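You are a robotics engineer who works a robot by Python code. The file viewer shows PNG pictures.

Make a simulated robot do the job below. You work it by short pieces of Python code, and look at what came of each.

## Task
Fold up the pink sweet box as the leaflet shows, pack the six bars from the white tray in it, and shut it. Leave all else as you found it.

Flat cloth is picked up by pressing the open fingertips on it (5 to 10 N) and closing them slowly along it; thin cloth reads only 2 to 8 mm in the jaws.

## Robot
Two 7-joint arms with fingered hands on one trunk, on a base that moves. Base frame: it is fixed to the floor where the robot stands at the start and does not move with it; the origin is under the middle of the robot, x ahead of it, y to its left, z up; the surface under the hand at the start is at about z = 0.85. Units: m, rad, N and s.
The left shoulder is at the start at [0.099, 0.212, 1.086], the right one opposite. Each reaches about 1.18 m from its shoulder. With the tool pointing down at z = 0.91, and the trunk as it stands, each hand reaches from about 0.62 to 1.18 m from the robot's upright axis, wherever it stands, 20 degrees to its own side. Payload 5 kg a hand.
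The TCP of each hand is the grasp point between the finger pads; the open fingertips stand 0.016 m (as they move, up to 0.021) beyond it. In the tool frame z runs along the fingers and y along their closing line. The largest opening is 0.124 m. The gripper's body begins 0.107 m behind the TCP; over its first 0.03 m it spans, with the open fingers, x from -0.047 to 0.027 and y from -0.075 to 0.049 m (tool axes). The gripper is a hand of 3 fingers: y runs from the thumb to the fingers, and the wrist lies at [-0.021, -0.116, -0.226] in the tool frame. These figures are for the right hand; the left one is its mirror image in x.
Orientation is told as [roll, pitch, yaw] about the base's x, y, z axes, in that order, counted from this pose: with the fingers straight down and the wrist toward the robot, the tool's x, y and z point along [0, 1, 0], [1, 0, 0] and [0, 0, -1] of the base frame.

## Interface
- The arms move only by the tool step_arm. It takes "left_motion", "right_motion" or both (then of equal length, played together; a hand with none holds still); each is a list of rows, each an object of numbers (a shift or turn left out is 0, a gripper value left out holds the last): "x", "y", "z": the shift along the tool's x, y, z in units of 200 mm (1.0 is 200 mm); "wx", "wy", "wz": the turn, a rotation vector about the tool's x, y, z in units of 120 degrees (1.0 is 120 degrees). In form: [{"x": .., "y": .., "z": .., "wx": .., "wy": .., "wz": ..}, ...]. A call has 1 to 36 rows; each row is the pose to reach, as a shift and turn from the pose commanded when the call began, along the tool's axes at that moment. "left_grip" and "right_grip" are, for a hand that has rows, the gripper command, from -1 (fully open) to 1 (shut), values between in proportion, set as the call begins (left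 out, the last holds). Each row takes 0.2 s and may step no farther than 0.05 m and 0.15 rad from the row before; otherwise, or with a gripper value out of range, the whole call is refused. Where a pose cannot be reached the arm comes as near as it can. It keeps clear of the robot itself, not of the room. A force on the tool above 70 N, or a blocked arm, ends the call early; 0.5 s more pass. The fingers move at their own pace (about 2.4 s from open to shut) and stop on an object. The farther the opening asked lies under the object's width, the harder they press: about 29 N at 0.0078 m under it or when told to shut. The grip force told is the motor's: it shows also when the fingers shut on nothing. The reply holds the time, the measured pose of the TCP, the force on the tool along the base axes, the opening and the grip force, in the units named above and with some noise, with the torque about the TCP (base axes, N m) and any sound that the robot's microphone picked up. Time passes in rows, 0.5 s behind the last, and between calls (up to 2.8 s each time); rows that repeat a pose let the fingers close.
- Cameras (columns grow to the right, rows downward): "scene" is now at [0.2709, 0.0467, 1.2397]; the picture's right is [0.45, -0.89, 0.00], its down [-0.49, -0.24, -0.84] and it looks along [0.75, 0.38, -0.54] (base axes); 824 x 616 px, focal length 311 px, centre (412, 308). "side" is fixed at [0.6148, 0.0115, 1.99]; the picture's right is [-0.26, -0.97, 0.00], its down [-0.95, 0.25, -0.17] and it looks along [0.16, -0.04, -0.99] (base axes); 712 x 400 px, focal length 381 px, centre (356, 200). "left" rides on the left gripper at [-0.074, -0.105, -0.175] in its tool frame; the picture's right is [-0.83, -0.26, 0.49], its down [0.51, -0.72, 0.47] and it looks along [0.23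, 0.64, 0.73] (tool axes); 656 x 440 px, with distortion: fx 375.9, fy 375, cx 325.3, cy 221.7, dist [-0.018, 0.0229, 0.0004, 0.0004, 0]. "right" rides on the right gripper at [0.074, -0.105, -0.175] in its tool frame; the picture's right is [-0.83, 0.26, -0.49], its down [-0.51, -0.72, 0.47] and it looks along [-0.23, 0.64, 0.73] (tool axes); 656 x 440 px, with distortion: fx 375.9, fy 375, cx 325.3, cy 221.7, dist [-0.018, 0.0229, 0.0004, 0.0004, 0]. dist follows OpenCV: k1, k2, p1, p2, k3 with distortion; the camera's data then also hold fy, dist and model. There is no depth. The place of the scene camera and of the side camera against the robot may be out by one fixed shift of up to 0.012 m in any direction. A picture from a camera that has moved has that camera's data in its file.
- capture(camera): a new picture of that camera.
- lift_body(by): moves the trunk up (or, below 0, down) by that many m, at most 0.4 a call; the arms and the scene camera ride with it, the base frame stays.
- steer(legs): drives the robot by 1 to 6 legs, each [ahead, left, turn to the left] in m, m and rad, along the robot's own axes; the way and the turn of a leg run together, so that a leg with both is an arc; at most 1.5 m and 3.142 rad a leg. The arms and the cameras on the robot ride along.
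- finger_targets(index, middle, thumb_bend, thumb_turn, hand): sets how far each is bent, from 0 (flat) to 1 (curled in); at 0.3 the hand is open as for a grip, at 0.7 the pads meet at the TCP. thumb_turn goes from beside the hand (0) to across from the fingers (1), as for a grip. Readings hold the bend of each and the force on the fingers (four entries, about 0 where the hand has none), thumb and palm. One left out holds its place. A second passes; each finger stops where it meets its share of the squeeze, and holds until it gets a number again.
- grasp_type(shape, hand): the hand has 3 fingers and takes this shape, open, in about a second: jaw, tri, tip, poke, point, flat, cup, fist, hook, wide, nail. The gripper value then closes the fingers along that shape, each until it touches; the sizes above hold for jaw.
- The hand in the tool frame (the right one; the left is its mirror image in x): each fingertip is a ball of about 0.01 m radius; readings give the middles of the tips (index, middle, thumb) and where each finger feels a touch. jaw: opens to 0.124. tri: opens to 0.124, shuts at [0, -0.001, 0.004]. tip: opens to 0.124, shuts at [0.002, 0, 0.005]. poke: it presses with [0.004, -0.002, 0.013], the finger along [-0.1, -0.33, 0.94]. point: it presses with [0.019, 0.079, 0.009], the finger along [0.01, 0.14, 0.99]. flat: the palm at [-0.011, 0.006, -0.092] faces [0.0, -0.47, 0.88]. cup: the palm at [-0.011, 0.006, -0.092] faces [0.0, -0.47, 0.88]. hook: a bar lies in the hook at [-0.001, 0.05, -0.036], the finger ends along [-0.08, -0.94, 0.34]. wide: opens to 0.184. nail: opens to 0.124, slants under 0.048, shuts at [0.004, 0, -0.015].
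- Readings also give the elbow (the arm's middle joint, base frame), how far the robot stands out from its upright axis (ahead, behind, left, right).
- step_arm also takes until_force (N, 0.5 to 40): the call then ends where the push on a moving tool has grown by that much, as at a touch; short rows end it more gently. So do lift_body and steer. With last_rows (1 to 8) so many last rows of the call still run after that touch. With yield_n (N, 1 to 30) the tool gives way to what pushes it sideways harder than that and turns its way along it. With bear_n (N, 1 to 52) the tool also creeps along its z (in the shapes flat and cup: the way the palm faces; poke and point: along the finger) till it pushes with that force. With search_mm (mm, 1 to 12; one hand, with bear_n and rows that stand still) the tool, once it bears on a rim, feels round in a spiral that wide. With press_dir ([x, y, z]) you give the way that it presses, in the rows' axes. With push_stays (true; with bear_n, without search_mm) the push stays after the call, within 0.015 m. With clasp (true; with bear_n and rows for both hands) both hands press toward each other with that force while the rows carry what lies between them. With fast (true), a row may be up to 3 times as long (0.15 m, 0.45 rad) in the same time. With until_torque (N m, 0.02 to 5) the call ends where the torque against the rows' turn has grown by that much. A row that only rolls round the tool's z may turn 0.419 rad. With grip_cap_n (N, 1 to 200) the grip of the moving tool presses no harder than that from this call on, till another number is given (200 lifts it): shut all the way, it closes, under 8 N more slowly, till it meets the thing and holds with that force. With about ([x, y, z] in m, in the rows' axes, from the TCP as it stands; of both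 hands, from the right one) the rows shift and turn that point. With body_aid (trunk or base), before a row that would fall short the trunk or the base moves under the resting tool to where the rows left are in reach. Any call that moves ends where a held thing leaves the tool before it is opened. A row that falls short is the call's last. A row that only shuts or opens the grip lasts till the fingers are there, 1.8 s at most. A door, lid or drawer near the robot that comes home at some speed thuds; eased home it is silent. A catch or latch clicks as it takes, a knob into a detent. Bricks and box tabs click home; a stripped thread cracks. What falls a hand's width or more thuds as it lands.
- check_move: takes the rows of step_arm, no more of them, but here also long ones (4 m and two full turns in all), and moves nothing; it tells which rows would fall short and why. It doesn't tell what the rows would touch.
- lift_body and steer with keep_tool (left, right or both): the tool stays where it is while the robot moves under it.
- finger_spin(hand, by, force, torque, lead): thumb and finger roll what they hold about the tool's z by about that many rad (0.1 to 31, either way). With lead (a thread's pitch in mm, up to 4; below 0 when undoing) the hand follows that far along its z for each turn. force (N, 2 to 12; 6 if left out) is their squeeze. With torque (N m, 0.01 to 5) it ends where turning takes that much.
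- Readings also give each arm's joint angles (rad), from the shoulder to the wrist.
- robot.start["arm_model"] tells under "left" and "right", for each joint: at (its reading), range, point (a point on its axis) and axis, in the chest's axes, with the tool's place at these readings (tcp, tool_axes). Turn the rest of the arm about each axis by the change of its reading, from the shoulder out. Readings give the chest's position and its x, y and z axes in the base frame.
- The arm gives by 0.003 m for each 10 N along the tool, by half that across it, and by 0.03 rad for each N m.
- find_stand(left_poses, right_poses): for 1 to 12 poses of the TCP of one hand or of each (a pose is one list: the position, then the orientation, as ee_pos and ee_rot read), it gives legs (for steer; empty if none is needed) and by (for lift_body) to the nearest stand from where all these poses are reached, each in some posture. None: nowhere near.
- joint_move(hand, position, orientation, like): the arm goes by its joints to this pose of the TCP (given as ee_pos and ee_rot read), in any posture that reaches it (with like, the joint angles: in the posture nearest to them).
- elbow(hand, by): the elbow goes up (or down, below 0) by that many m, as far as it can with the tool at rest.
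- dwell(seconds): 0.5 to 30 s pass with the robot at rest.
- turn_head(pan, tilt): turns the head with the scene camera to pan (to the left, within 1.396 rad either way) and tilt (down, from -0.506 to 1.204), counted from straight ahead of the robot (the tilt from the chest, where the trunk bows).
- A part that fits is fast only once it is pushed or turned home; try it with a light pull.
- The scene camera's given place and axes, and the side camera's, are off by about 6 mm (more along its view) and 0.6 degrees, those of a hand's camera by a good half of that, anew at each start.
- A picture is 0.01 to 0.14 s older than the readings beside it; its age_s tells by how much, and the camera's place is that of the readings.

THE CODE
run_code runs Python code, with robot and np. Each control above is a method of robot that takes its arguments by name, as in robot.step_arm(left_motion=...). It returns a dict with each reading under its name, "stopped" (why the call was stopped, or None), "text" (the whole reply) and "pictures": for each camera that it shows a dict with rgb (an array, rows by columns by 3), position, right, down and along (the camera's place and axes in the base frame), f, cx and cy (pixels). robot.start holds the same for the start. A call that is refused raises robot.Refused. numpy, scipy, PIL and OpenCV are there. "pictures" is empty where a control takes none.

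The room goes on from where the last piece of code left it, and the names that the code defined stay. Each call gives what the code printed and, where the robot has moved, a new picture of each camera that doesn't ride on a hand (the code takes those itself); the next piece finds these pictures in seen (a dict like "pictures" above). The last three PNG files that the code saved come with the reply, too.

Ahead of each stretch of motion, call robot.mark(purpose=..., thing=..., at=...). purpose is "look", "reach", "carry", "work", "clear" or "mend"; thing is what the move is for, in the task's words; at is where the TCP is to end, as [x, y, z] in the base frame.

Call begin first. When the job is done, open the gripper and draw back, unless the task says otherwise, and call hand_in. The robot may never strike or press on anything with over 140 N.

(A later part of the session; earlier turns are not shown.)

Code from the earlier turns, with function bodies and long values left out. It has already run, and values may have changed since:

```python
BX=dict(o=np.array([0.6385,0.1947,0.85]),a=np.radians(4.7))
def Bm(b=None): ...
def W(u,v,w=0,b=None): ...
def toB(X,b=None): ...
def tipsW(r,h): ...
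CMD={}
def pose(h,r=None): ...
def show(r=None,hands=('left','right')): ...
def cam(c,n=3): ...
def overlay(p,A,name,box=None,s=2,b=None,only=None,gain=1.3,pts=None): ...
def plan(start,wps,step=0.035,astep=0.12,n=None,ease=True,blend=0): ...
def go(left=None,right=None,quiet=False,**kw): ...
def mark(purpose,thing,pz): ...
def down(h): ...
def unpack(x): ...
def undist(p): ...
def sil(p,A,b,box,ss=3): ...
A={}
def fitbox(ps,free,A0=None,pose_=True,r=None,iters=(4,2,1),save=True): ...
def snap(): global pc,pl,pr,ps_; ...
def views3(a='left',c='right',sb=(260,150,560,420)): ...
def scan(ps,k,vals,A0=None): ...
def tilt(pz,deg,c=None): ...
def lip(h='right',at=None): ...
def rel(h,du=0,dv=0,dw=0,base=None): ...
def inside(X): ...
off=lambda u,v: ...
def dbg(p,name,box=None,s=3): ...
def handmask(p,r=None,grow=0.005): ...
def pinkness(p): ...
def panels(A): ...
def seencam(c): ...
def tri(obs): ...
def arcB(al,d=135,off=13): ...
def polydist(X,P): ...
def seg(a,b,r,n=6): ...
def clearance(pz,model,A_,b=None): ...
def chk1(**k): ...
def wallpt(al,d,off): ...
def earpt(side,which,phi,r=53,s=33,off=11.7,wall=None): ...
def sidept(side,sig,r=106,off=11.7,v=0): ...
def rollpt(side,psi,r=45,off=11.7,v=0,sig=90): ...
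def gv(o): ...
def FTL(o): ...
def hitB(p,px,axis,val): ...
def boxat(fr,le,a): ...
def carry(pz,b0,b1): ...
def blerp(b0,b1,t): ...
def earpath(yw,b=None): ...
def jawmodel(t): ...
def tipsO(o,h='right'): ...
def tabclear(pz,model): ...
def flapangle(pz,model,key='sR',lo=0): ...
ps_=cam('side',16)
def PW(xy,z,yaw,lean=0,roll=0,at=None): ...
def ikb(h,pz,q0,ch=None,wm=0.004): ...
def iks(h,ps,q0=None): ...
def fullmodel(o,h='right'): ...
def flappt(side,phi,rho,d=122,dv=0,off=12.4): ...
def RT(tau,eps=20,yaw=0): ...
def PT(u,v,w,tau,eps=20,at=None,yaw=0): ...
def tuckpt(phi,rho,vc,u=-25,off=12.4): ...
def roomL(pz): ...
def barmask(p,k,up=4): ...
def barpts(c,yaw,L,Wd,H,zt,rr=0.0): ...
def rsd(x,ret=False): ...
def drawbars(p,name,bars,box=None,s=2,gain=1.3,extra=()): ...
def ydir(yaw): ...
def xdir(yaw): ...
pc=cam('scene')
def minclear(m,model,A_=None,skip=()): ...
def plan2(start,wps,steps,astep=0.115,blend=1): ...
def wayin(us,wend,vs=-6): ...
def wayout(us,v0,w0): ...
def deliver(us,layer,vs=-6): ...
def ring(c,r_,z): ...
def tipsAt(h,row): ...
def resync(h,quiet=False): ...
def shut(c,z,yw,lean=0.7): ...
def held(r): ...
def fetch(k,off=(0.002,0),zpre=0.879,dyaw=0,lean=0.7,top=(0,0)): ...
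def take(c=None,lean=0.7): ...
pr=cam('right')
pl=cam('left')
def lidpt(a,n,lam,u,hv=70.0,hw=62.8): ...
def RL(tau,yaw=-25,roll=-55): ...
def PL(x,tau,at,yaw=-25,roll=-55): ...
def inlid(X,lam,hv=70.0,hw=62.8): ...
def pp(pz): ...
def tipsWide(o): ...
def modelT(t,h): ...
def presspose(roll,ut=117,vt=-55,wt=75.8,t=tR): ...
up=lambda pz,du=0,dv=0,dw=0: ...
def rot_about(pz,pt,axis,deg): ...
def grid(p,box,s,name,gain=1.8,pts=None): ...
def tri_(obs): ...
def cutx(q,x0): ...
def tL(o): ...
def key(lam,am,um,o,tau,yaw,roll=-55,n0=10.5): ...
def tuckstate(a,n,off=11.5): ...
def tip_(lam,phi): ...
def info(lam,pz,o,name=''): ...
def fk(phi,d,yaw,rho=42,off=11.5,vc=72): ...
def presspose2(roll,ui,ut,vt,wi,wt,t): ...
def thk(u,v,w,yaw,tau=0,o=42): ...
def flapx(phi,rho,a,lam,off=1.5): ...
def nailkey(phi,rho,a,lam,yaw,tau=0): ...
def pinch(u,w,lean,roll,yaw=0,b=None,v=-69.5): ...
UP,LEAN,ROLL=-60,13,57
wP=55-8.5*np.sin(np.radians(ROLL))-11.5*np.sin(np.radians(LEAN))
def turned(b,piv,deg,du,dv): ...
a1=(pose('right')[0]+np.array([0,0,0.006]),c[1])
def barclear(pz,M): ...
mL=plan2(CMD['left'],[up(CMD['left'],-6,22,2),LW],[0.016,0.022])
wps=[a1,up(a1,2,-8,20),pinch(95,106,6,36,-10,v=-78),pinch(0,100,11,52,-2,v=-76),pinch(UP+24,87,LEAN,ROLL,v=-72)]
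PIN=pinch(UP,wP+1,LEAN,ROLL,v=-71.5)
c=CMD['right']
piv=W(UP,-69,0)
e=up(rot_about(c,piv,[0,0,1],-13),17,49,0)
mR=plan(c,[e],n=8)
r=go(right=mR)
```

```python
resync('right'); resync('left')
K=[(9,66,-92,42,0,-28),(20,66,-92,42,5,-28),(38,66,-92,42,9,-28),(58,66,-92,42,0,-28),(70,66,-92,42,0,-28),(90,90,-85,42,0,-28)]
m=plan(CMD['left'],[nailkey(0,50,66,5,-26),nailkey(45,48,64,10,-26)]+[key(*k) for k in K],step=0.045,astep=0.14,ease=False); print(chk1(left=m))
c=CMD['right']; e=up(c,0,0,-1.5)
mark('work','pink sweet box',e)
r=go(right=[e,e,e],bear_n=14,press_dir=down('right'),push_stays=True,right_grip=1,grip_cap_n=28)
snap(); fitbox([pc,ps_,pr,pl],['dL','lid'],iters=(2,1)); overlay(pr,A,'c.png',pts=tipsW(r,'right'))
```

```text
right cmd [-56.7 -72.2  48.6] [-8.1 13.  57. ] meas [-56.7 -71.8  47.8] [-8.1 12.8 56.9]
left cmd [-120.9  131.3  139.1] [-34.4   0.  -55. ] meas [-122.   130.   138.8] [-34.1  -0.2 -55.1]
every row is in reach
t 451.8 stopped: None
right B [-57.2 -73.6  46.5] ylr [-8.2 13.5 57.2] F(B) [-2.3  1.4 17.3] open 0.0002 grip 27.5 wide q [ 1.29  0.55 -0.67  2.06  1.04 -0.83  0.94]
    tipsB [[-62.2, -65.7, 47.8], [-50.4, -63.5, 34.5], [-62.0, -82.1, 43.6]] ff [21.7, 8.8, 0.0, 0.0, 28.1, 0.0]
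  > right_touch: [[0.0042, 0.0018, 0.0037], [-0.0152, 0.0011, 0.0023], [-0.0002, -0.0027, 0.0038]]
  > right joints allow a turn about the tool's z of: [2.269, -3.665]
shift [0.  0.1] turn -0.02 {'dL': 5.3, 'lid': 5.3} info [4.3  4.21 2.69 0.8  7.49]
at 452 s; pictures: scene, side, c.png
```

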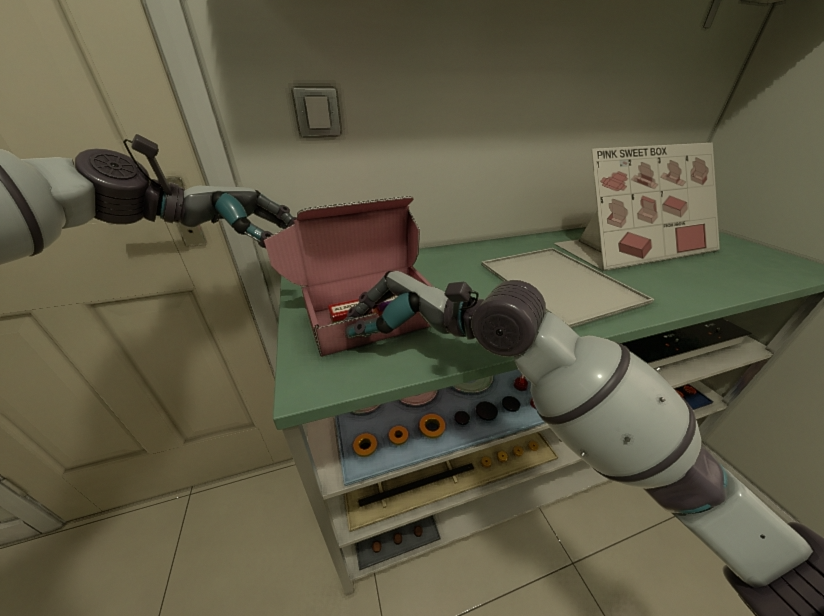

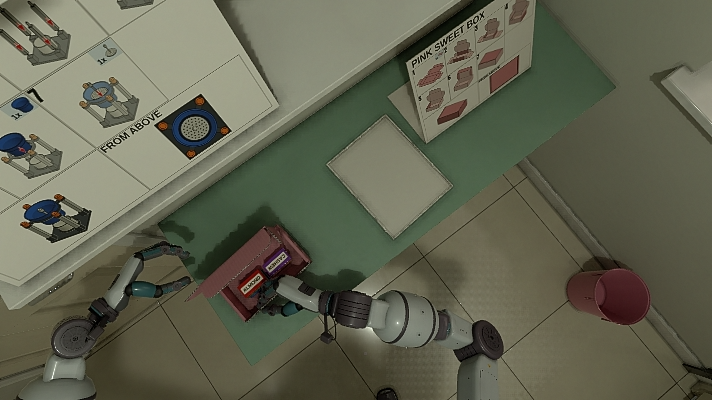

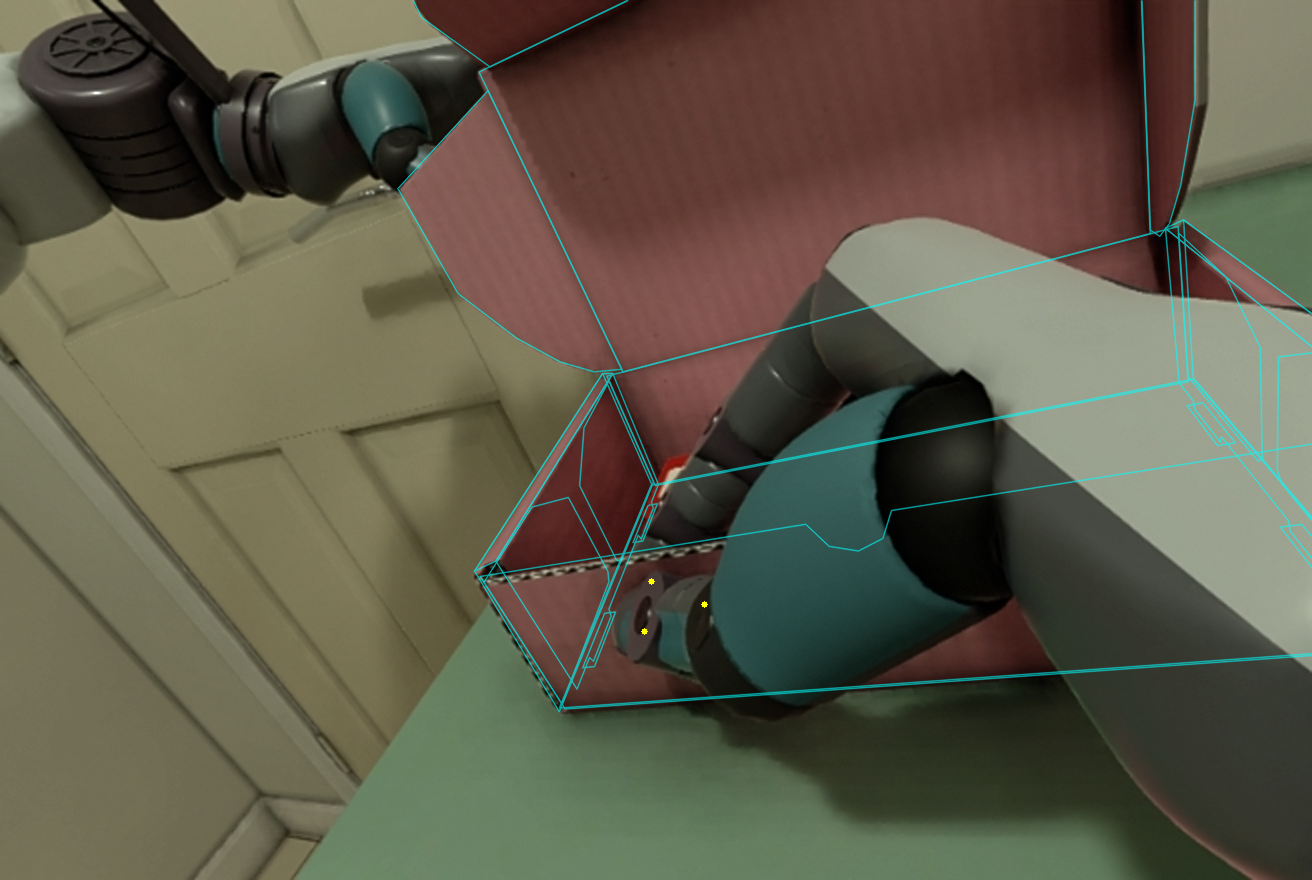

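```python
resync('left')
SW=[nailkey(-6,50,68,5,-28),nailkey(5,50,66,6,-26),nailkey(20,50,64,11,-26),nailkey(38,49,64,12,-26),nailkey(56,47,65,11,-26)]
mL=plan2(CMD['left'],SW,[0.016,0.009,0.008,0.008,0.008],blend=1)
print(len(mL),chk1(left=mL))
mark('work','left dust flap',mL[-1])
r=go(left=mL,quiet=True); show()
snap(); A.update(dL=50,lid=11); fitbox([pc,ps_,pr,pl],['dL','lid'],iters=(4,2,1)); views3(sb=(240,150,590,380))
pL,RLm=pose('left'); print([toB(pL+RLm@np.array(x)) for x in r.get('left_touch',[]) if x])
```

```text
left cmd [-121.   131.2  139.1] [-34.4   0.  -55. ] meas [-121.7  130.8  139.8] [-34.   -0.1 -55.1]
11 every row is in reach
t 454.5 stopped: None
left B [-130.6   58.4  128.3] ylr [-26.1  -0.  -54.8] F(B) [-2.   1.8 -0.4] open 0.0418 grip 0.1 jaw q [-0.5   1.98  1.05  1.83  2.33 -0.41  0.47]
    tipsB [[-109.7, 81.6, 132.2], [-122.8, 87.8, 113.1], [-142.2, 27.8, 126.1]] ff [0.0, 0.0, 0.0, 0.1, 2.3, 0.0]
right B [-57.  -74.1  46.5] ylr [-8.  13.3 57.2] F(B) [-0.4 -1.  12.9] open 0.0002 grip 27.7 wide q [ 1.29  0.55 -0.67  2.06  1.04 -0.83  0.94]
    tipsB [[-61.9, -65.3, 49.0], [-49.4, -64.0, 34.0], [-61.8, -82.5, 43.6]] ff [20.2, 8.3, 0.1, 0.0, 28.4, 0.0]
  > left_touch: [-, -, [-0.0041, -0.0375, 0.0164]]
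  > right_touch: [[0.0041, 0.002, 0.0041], [-0.0155, 0.0, 0.0023], [-0.0004, -0.0018, 0.0042]]
  > left joints allow a turn about the tool's z of: [0.698, -2.967]
shift [ 0.6 -1.2] turn 0.41 {'dL': 54.1, 'lid': 10.0} info [4.04 4.49 2.35 0.3  8.65]
[array([-133.403,   20.005,  122.212])]
at 455 s; pictures: scene, side, a.png, c.png, b.png
```

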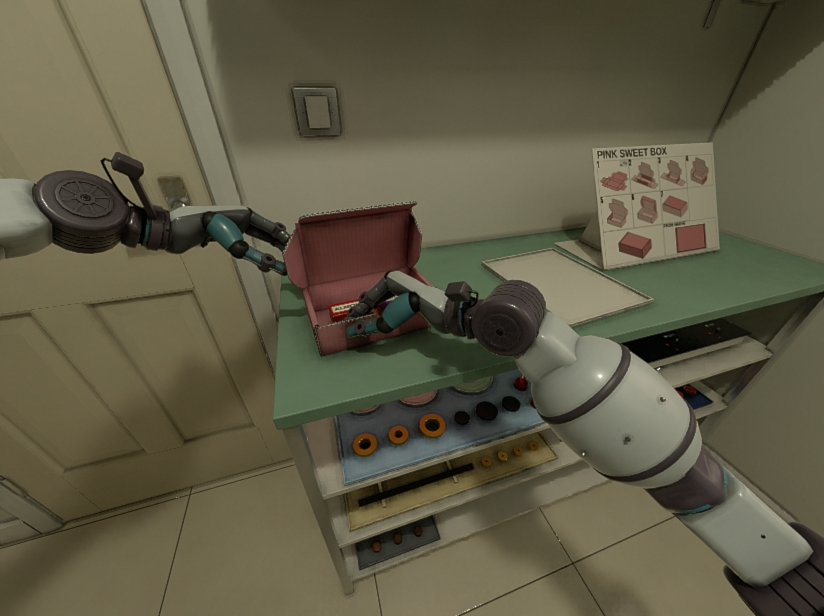

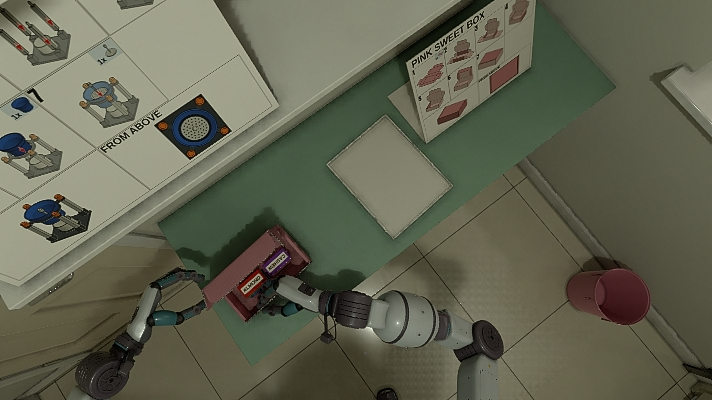

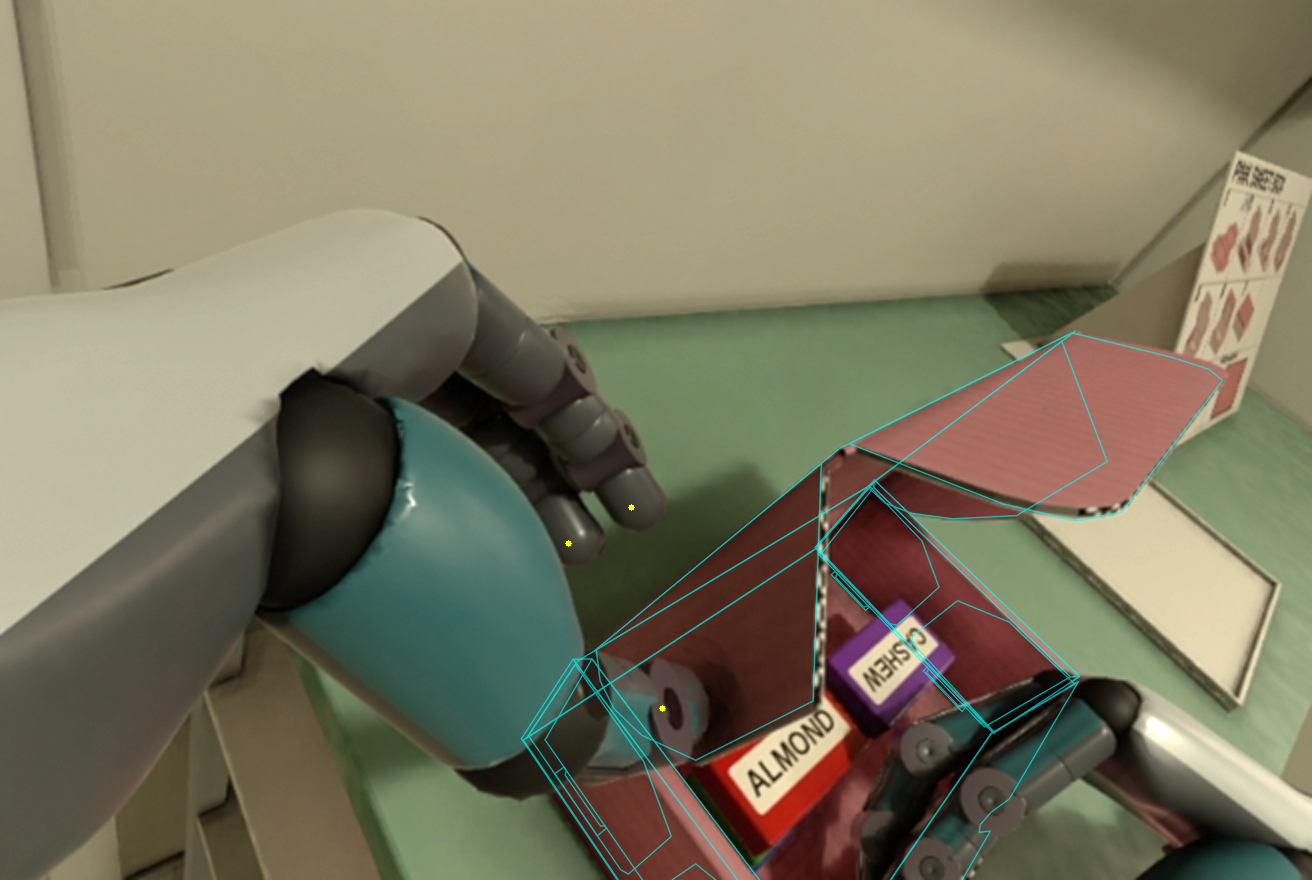

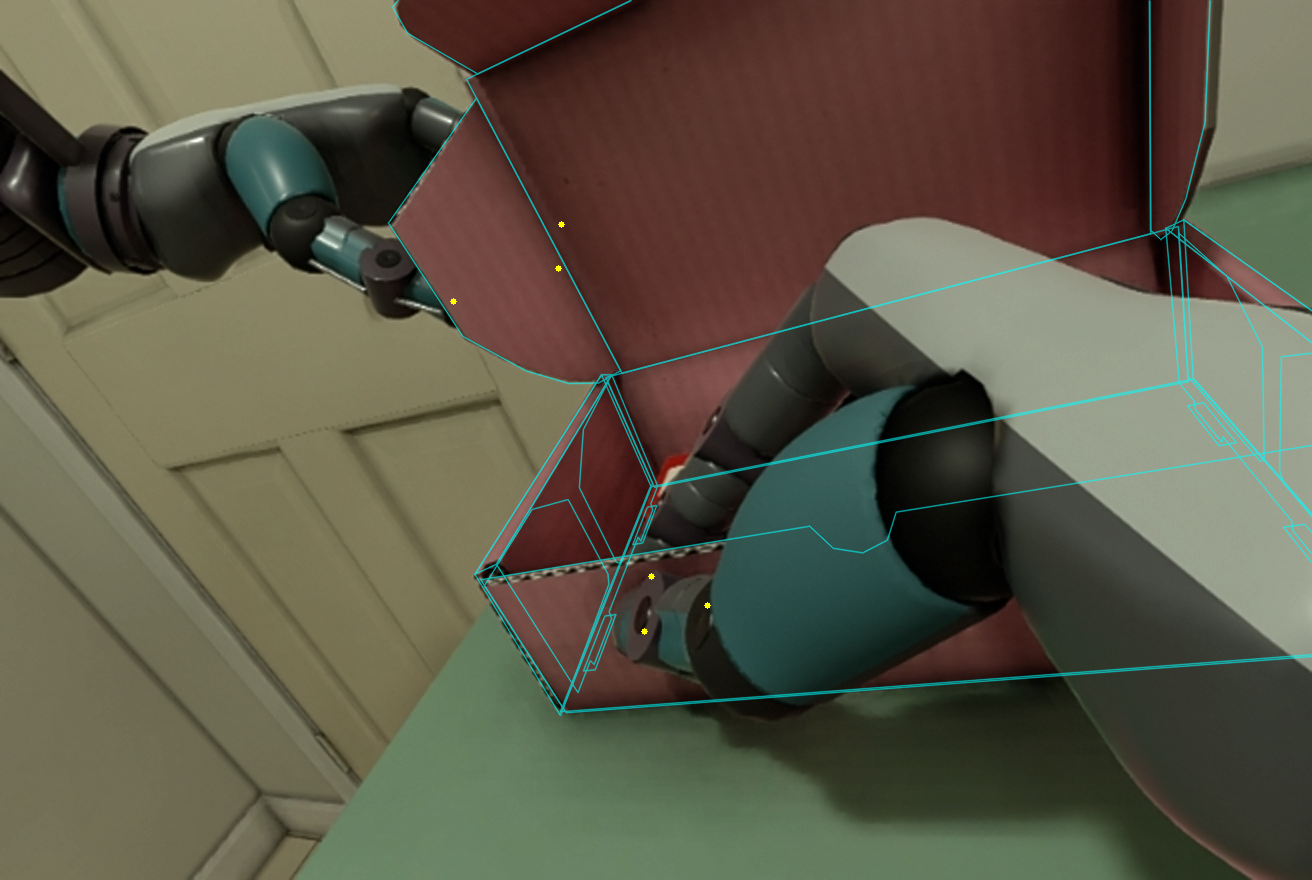

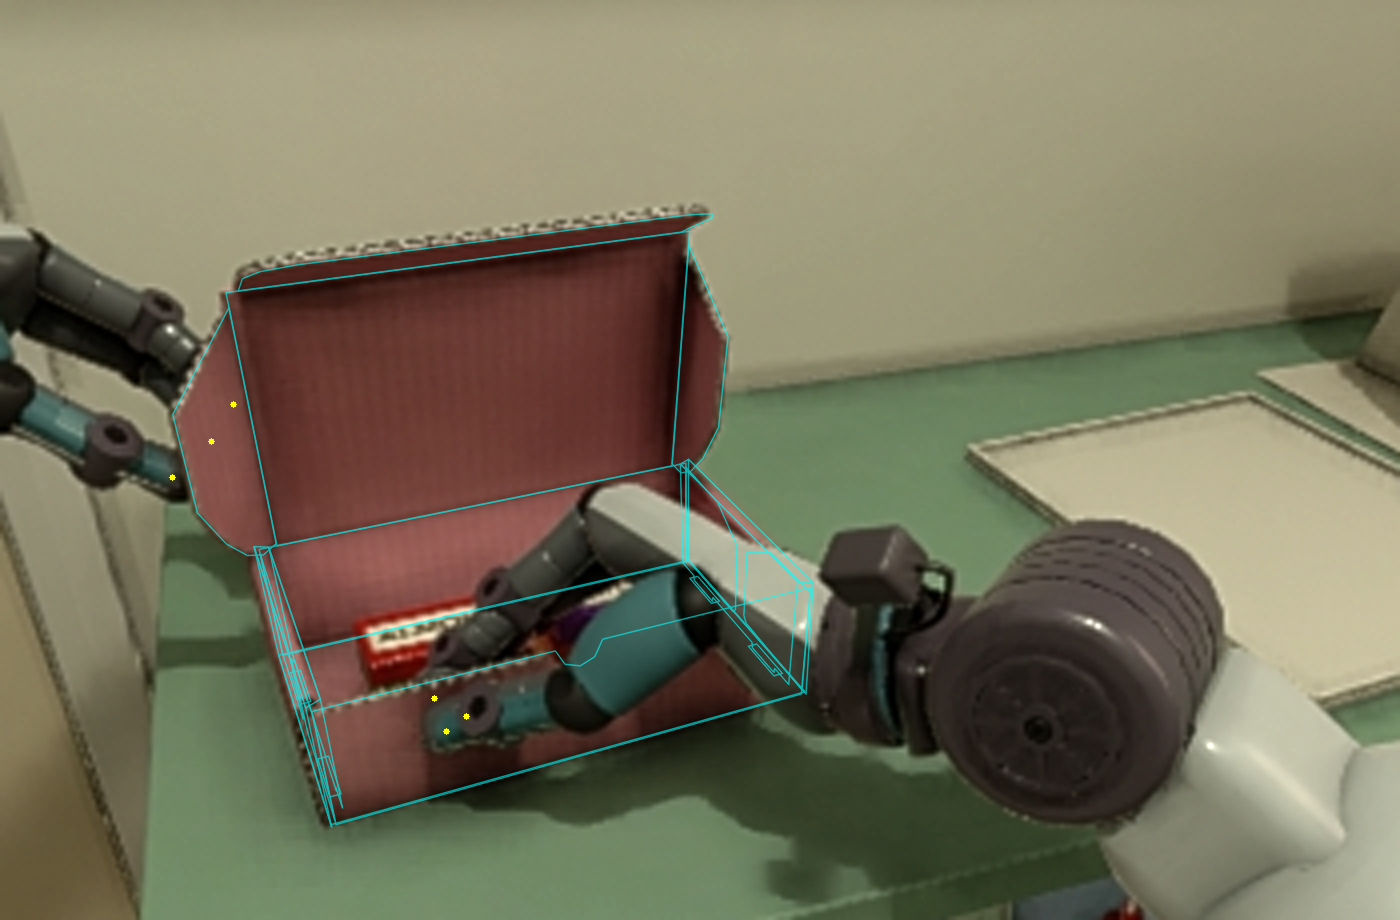

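```python
resync('left')
OL=34; NAIL=np.array([-0.003,-0.0333,0.0165]); YL=-27
def drive(lam,am,un=-103.2,tau=0,yaw=YL,o=OL):
    pz=key(lam,am,-92,o,tau,yaw); du=un-toB(pz[0]+pz[1]@NAIL)[0]; return up(pz,du,0,0)
SW=[nailkey(68,45,69,10,-26.5),nailkey(82,44,73,10,YL),drive(10,55),drive(18,56),drive(27,57),drive(36,58)]
for lam,pz in zip((10,10,10,18,27,36),SW):
    print(lam,pp(pz),'nail',inlid(pz[0]+pz[1]@NAIL,lam).round(1),'I/M',[inlid(pz[0]+pz[1]@t_,lam).round(0).tolist() for t_ in tL(OL)[:2]],minclear([pz],{k:v for k,v in fullmodel(OL,'left').items() if k!='th'},dict(A,lid=lam,dL=93)))
mL=plan2(CMD['left'],SW,[0.006,0.006,0.005,0.005,0.005,0.005],blend=1)
print(len(mL),chk1(left=mL))
mark('work','left dust flap and lid',mL[-1])
r=go(left=mL,left_grip=1-2*OL/124,until_force=8,quiet=True); show()
snap(); A.update(dL=92,lid=35); fitbox([pc,ps_,pr,pl],['lid','tuck'],iters=(4,2,1)); views3(sb=(240,150,590,380))
pL,RLm=pose('left'); print([inlid(pL+RLm@np.array(x),A['lid']).round(1) for x in r.get('left_touch',[]) if x])
```

```text
left cmd [-129.5   60.9  127.1] [-26.4   0.  -55. ] meas [-130.8   60.6  128.3] [-26.5  -0.  -54.8]
10 ([-121.9, 53.1, 130.6], [-26.5, -0.0, -55.0]) nail [-123.1   69.2  -42.1] I/M [[-102.0, 70.0, 15.0], [-115.0, 50.0, 18.0]] [(5.3, 'idx', 'lid')]
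10 ([-111.0, 50.2, 134.2], [-27.0, -0.0, -55.0]) nail [-112.5   73.2  -44.3] I/M [[-91.0, 74.0, 13.0], [-104.0, 54.0, 16.0]] [(2.9, 'idx', 'lid')]
10 ([-101.7, 47.7, 134.8], [-27.0, -0.0, -55.0]) nail [-103.2   74.2  -46.7] I/M [[-82.0, 75.0, 11.0], [-95.0, 55.0, 14.0]] [(0.6, 'idx', 'lid')]
18 ([-101.7, 36.8, 134.8], [-27.0, -0.0, -55.0]) nail [-103.2   83.4  -46.3] I/M [[-82.0, 77.0, 10.0], [-95.0, 56.0, 11.0]] [(0.3, 'mid', 'lid')]
27 ([-101.7, 27.2, 133.8], [-27.0, -0.0, -55.0]) nail [-103.2   93.   -41.7] I/M [[-82.0, 77.0, 13.0], [-95.0, 57.0, 10.0]] [(-0.4, 'mid', 'lid')]
36 ([-101.7, 18.1, 131.3], [-27.0, -0.0, -55.0]) nail [-103.2  101.8  -35.4] I/M [[-82.0, 78.0, 16.0], [-95.0, 58.0, 10.0]] [(-0.6, 'mid', 'lid')]
13 every row is in reach
t 457.9 stopped: stopped in row 13 (left hand): the force on the tool changed by as much as was asked; the commanded pose now lies on the row's line, as far along as the tool got
left B [-104.1   24.9  136.1] ylr [-26.7   0.6 -54.9] F(B) [-2.1  4.   0.3] open 0.0343 grip 3.2 jaw q [-0.4   2.    0.95  1.93  2.22 -0.32  0.61]
    tipsB [[-87.6, 39.8, 141.4], [-97.0, 51.1, 120.8], [-113.4, 0.4, 133.7]] ff [0.0, 3.3, 0.0, 0.1, 1.9, 0.0]
right B [-58.2 -71.8  46.6] ylr [-8.5 13.3 57.1] F(B) [-0.2 -2.  12.3] open 0.0002 grip 28.4 wide q [ 1.29  0.55 -0.67  2.06  1.04 -0.83  0.94]
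    tipsB [[-63.0, -63.0, 49.1], [-50.4, -61.9, 34.1], [-63.0, -80.2, 43.7]] ff [19.7, 7.5, 0.1, 0.1, 28.7, 0.1]
  > left_touch: [-, [0.0218, 0.024, 0.0163], [-0.0038, -0.026, 0.0119]]
  > right_touch: [[0.0038, 0.0015, 0.0043], [-0.0155, 0.0011, 0.0017], [0.0, -0.0001, 0.0039]]
  > left joints allow a turn about the tool's z of: [0.698, -2.793]
  > stopped in row 13 (left hand): the force on the tool changed by as much as was asked; the commanded pose now lies on the row's line, as far along as the tool got
shift [ 2.5 -2.5] turn 0.15 {'lid': 26.4, 'tuck': 50.1} info [3.88 3.51 1.54 5.42 1.47]
[array([-94.8,  50.8,   1.8]), array([-107.6,   93.6,  -32.7])]
at 458 s; pictures: scene, side, a.png, c.png, b.png
```

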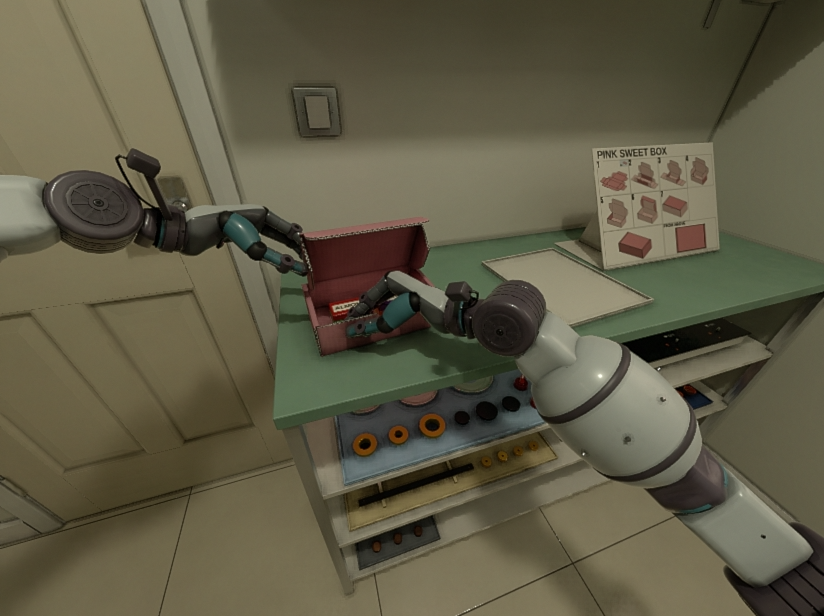

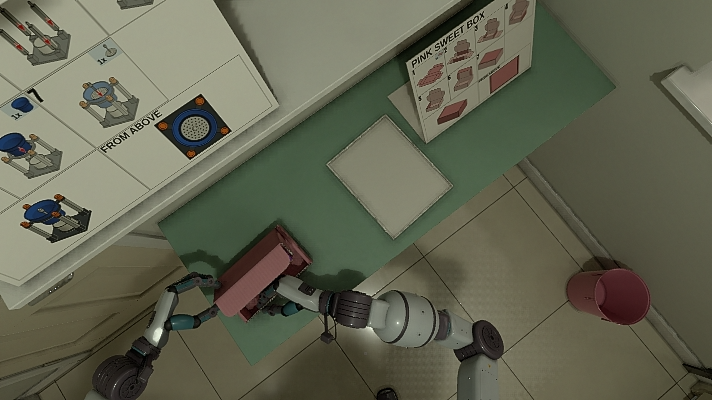

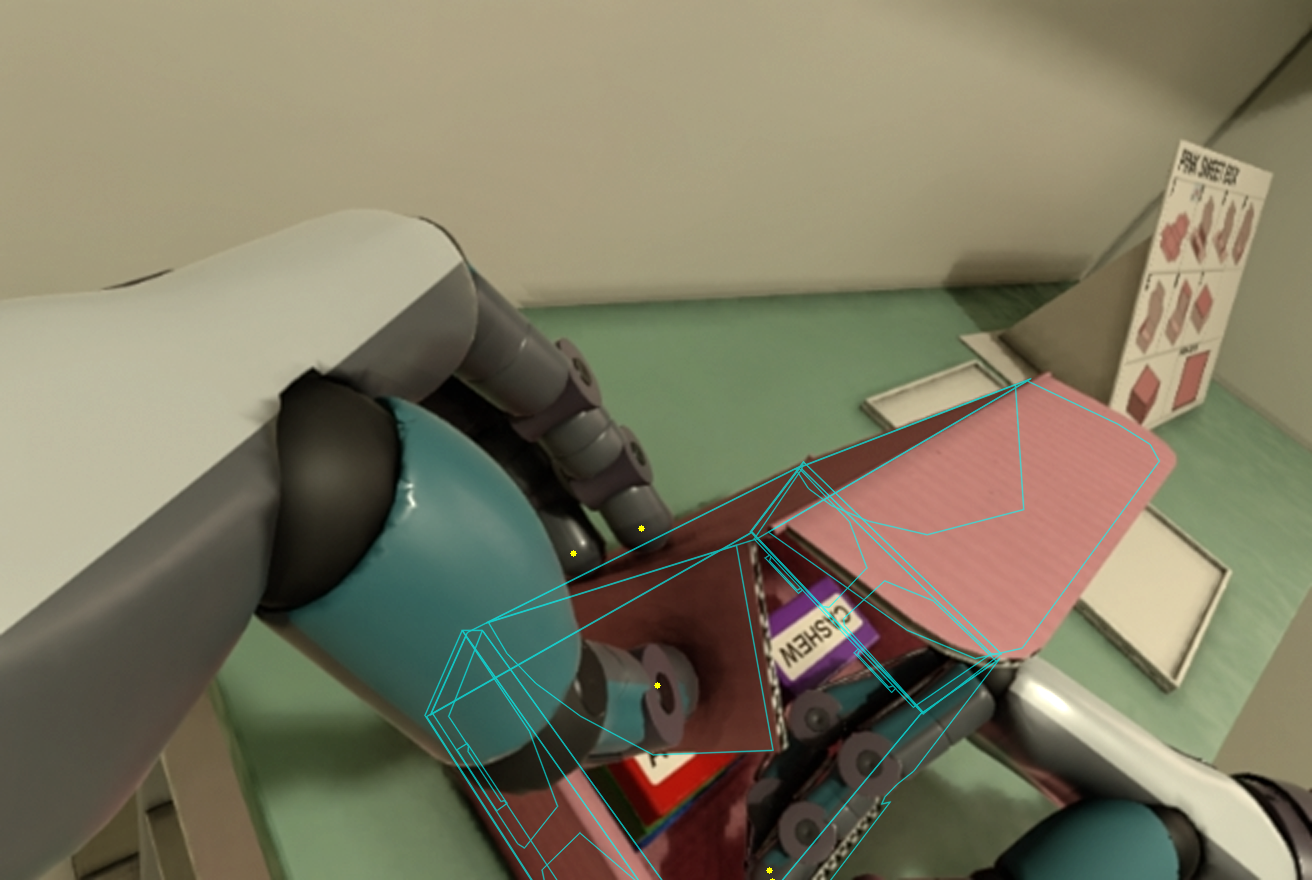

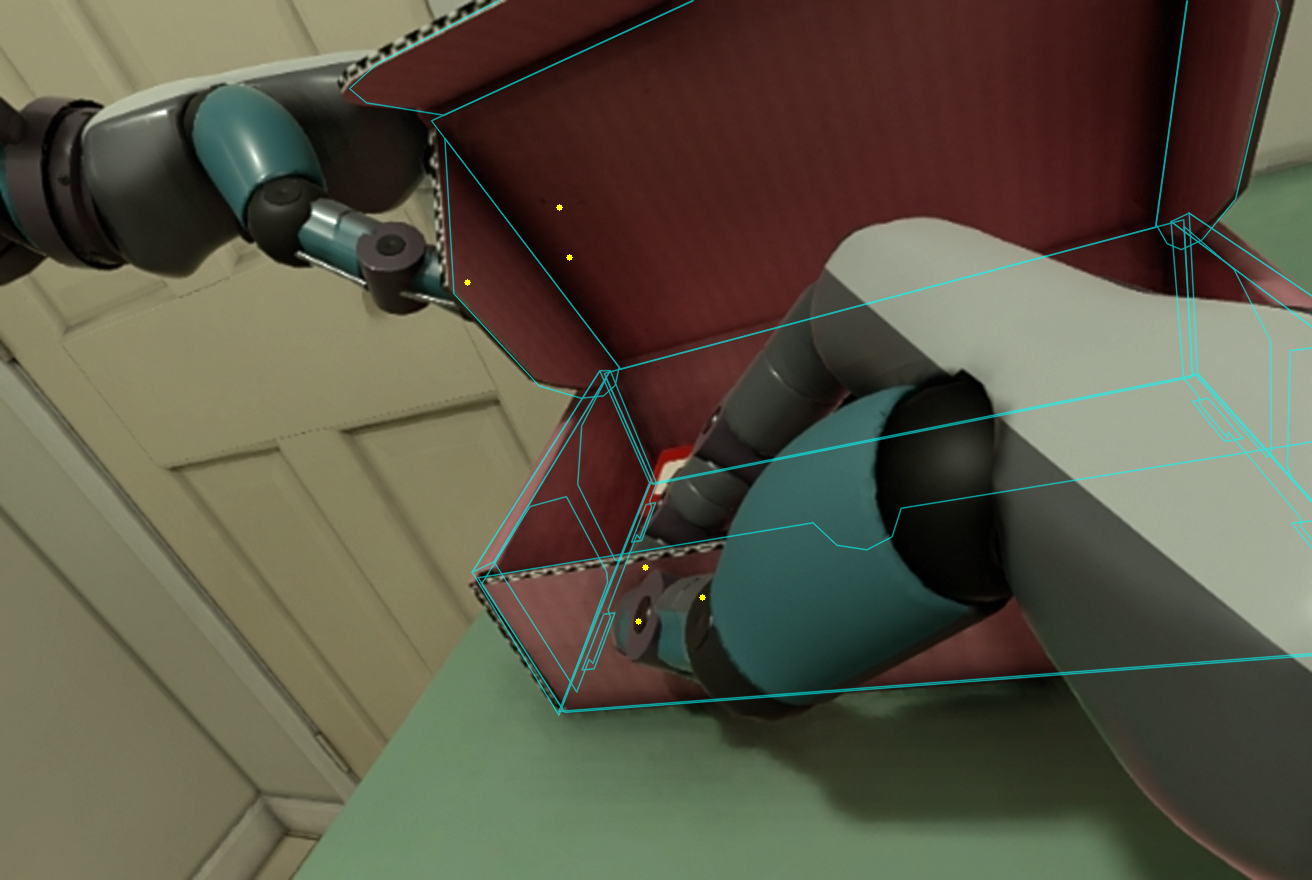

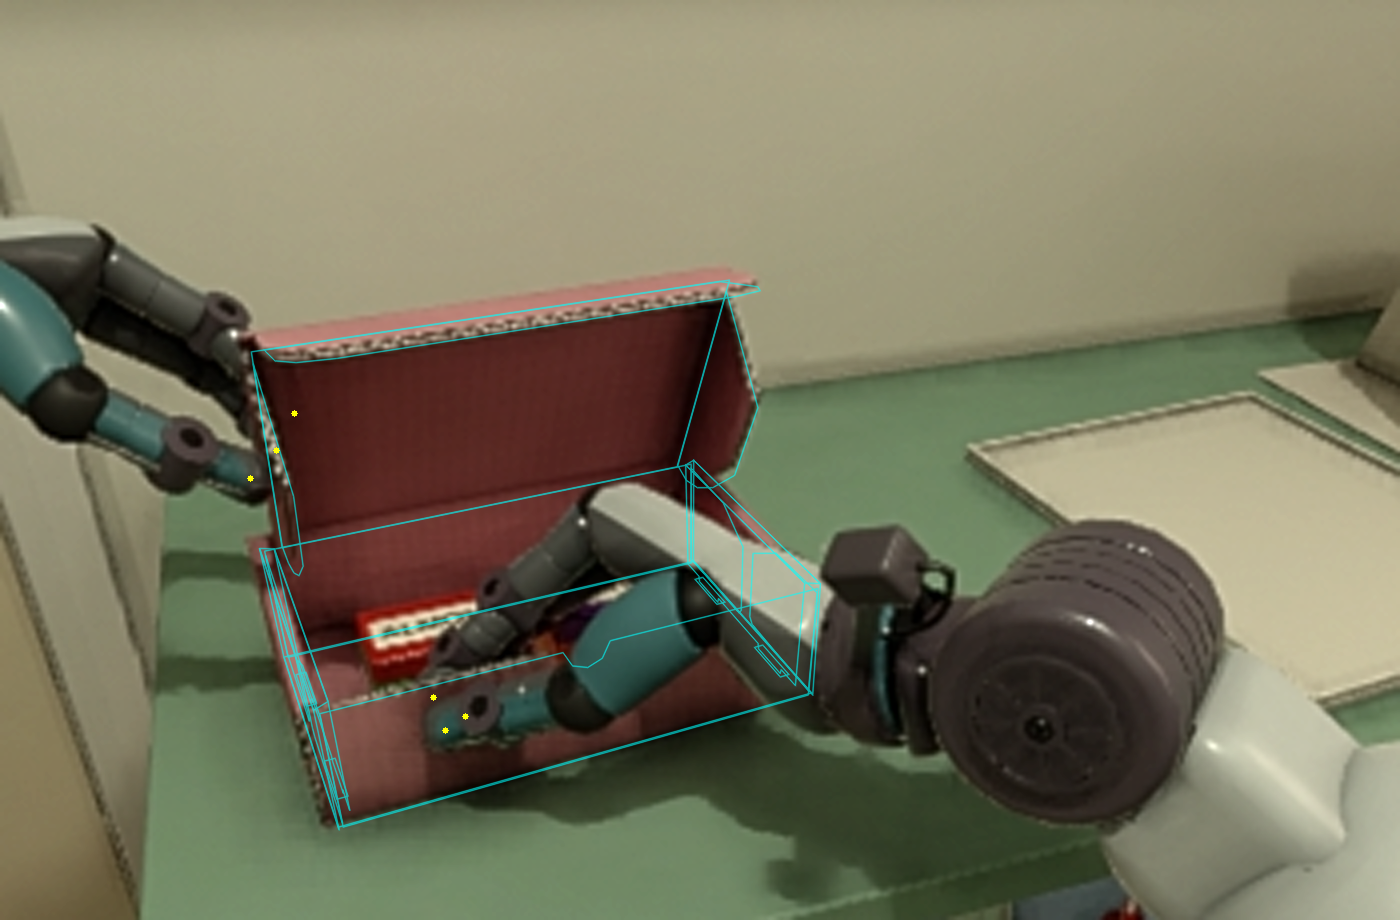

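```python
A.update(pitch=2,tuck=55.5,lid=24)
fitbox([pc,ps_,pr,pl],['lid','pitch','tuck'],iters=(3,2,1))
pl8=cam('left',6); pr8=cam('right',6); pc8=cam('scene',8)
overlay(pr8,None,'a.png',box=(200,90,360,300),s=5,gain=2.6)
overlay(pl8,None,'c.png',box=(200,260,420,440),s=5,gain=2.6)
overlay(pc8,A,'b.png',box=(280,200,460,370),s=6,gain=1.8)
print(np.array(r['left_wrist_torque'])@Bm())
```

```text
shift [-0.  1.] turn -0.27 {'lid': 23.8, 'pitch': 2.8, 'tuck': 55.8} info [3.74 3.58 1.54 5.54 6.5  1.34]
[0.117 0.005 0.01 ]
at 458 s; pictures: a.png, c.png, b.png
```

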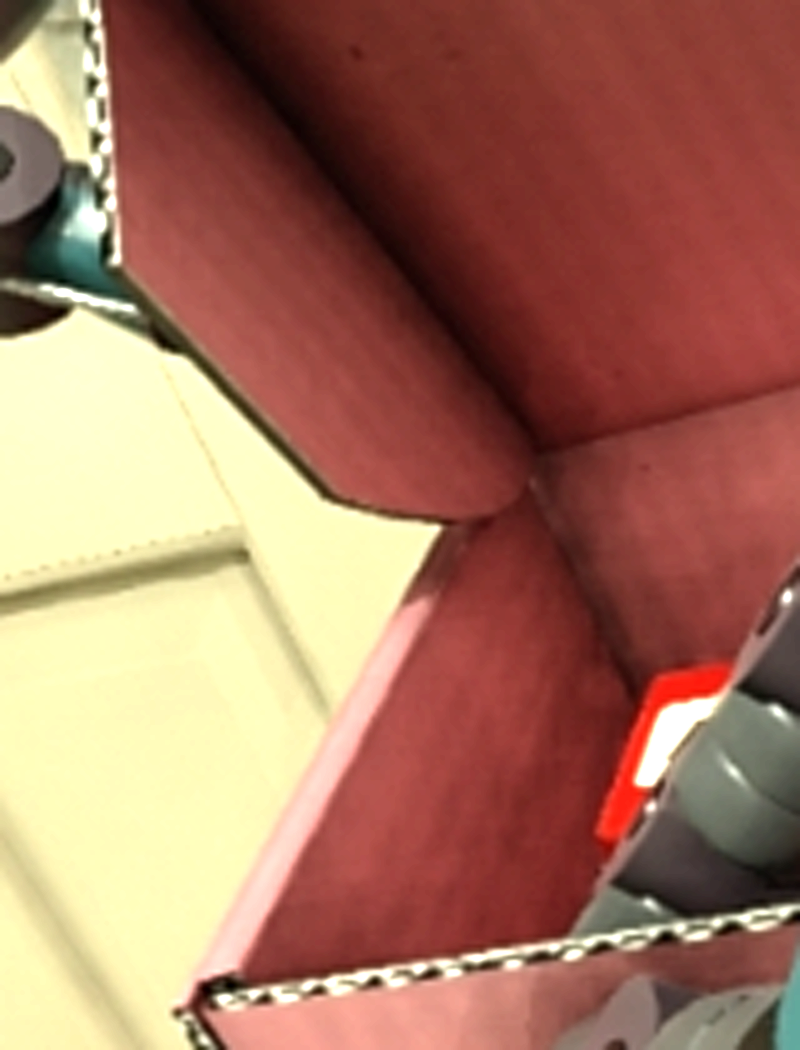

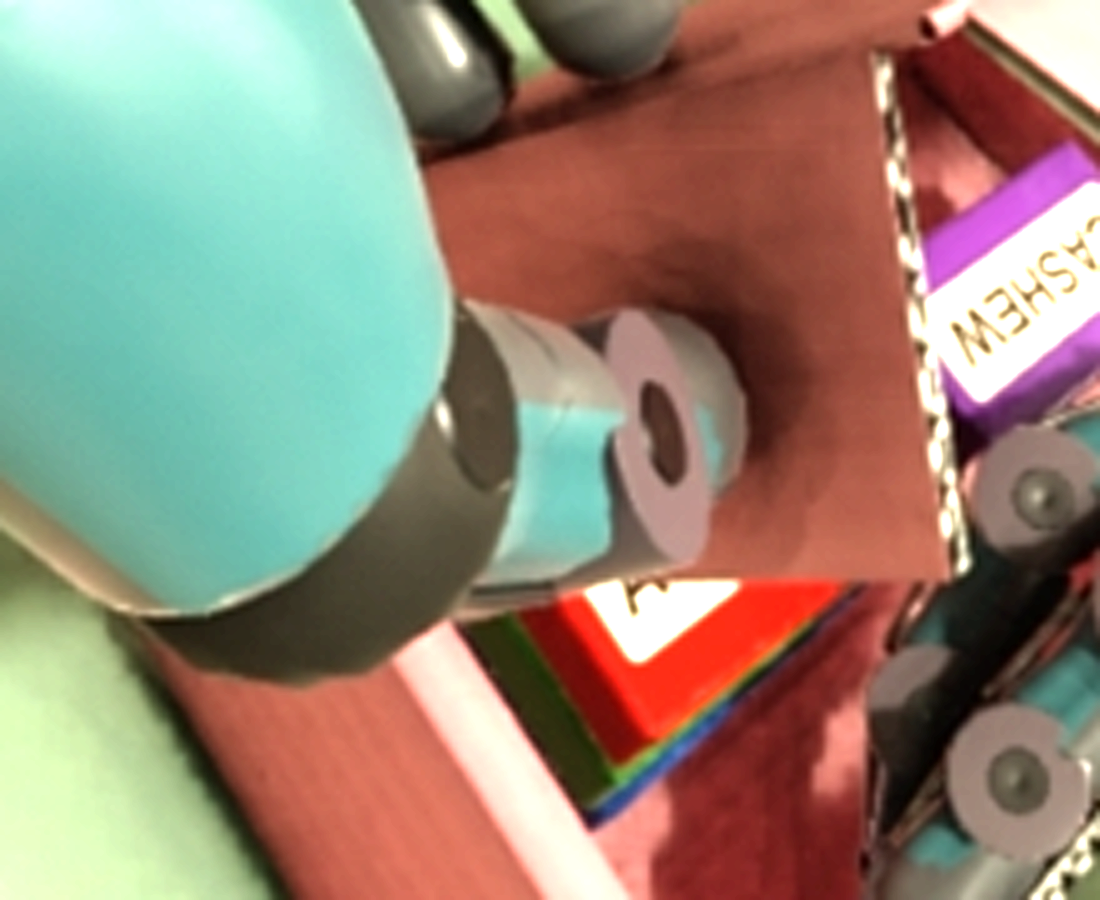

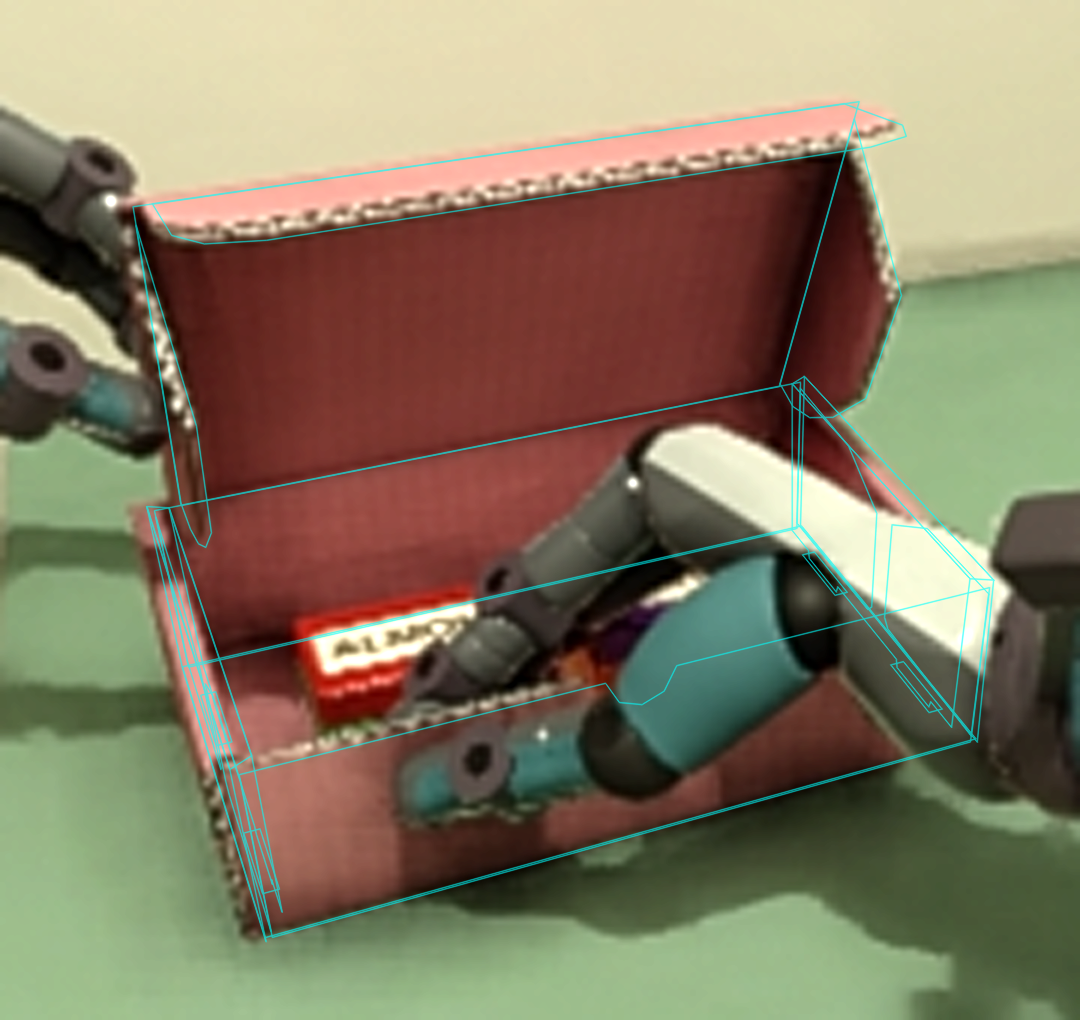

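```python
overlay(pr8,A,'a.png',box=(250,150,330,230),s=12,gain=2.8,only=('dL','pL','iL','b'))
overlay(pr8,None,'c.png',box=(250,150,330,230),s=12,gain=2.8)
overlay(pc8,None,'b.png',box=(295,255,335,305),s=20,gain=2.4)
print(toB(pr8['position']),toB(pc8['position']))
```

```text
[  26.855 -227.194  175.097] [-138.902 -490.189  367.26 ]
at 458 s; pictures: a.png, c.png, b.png
```

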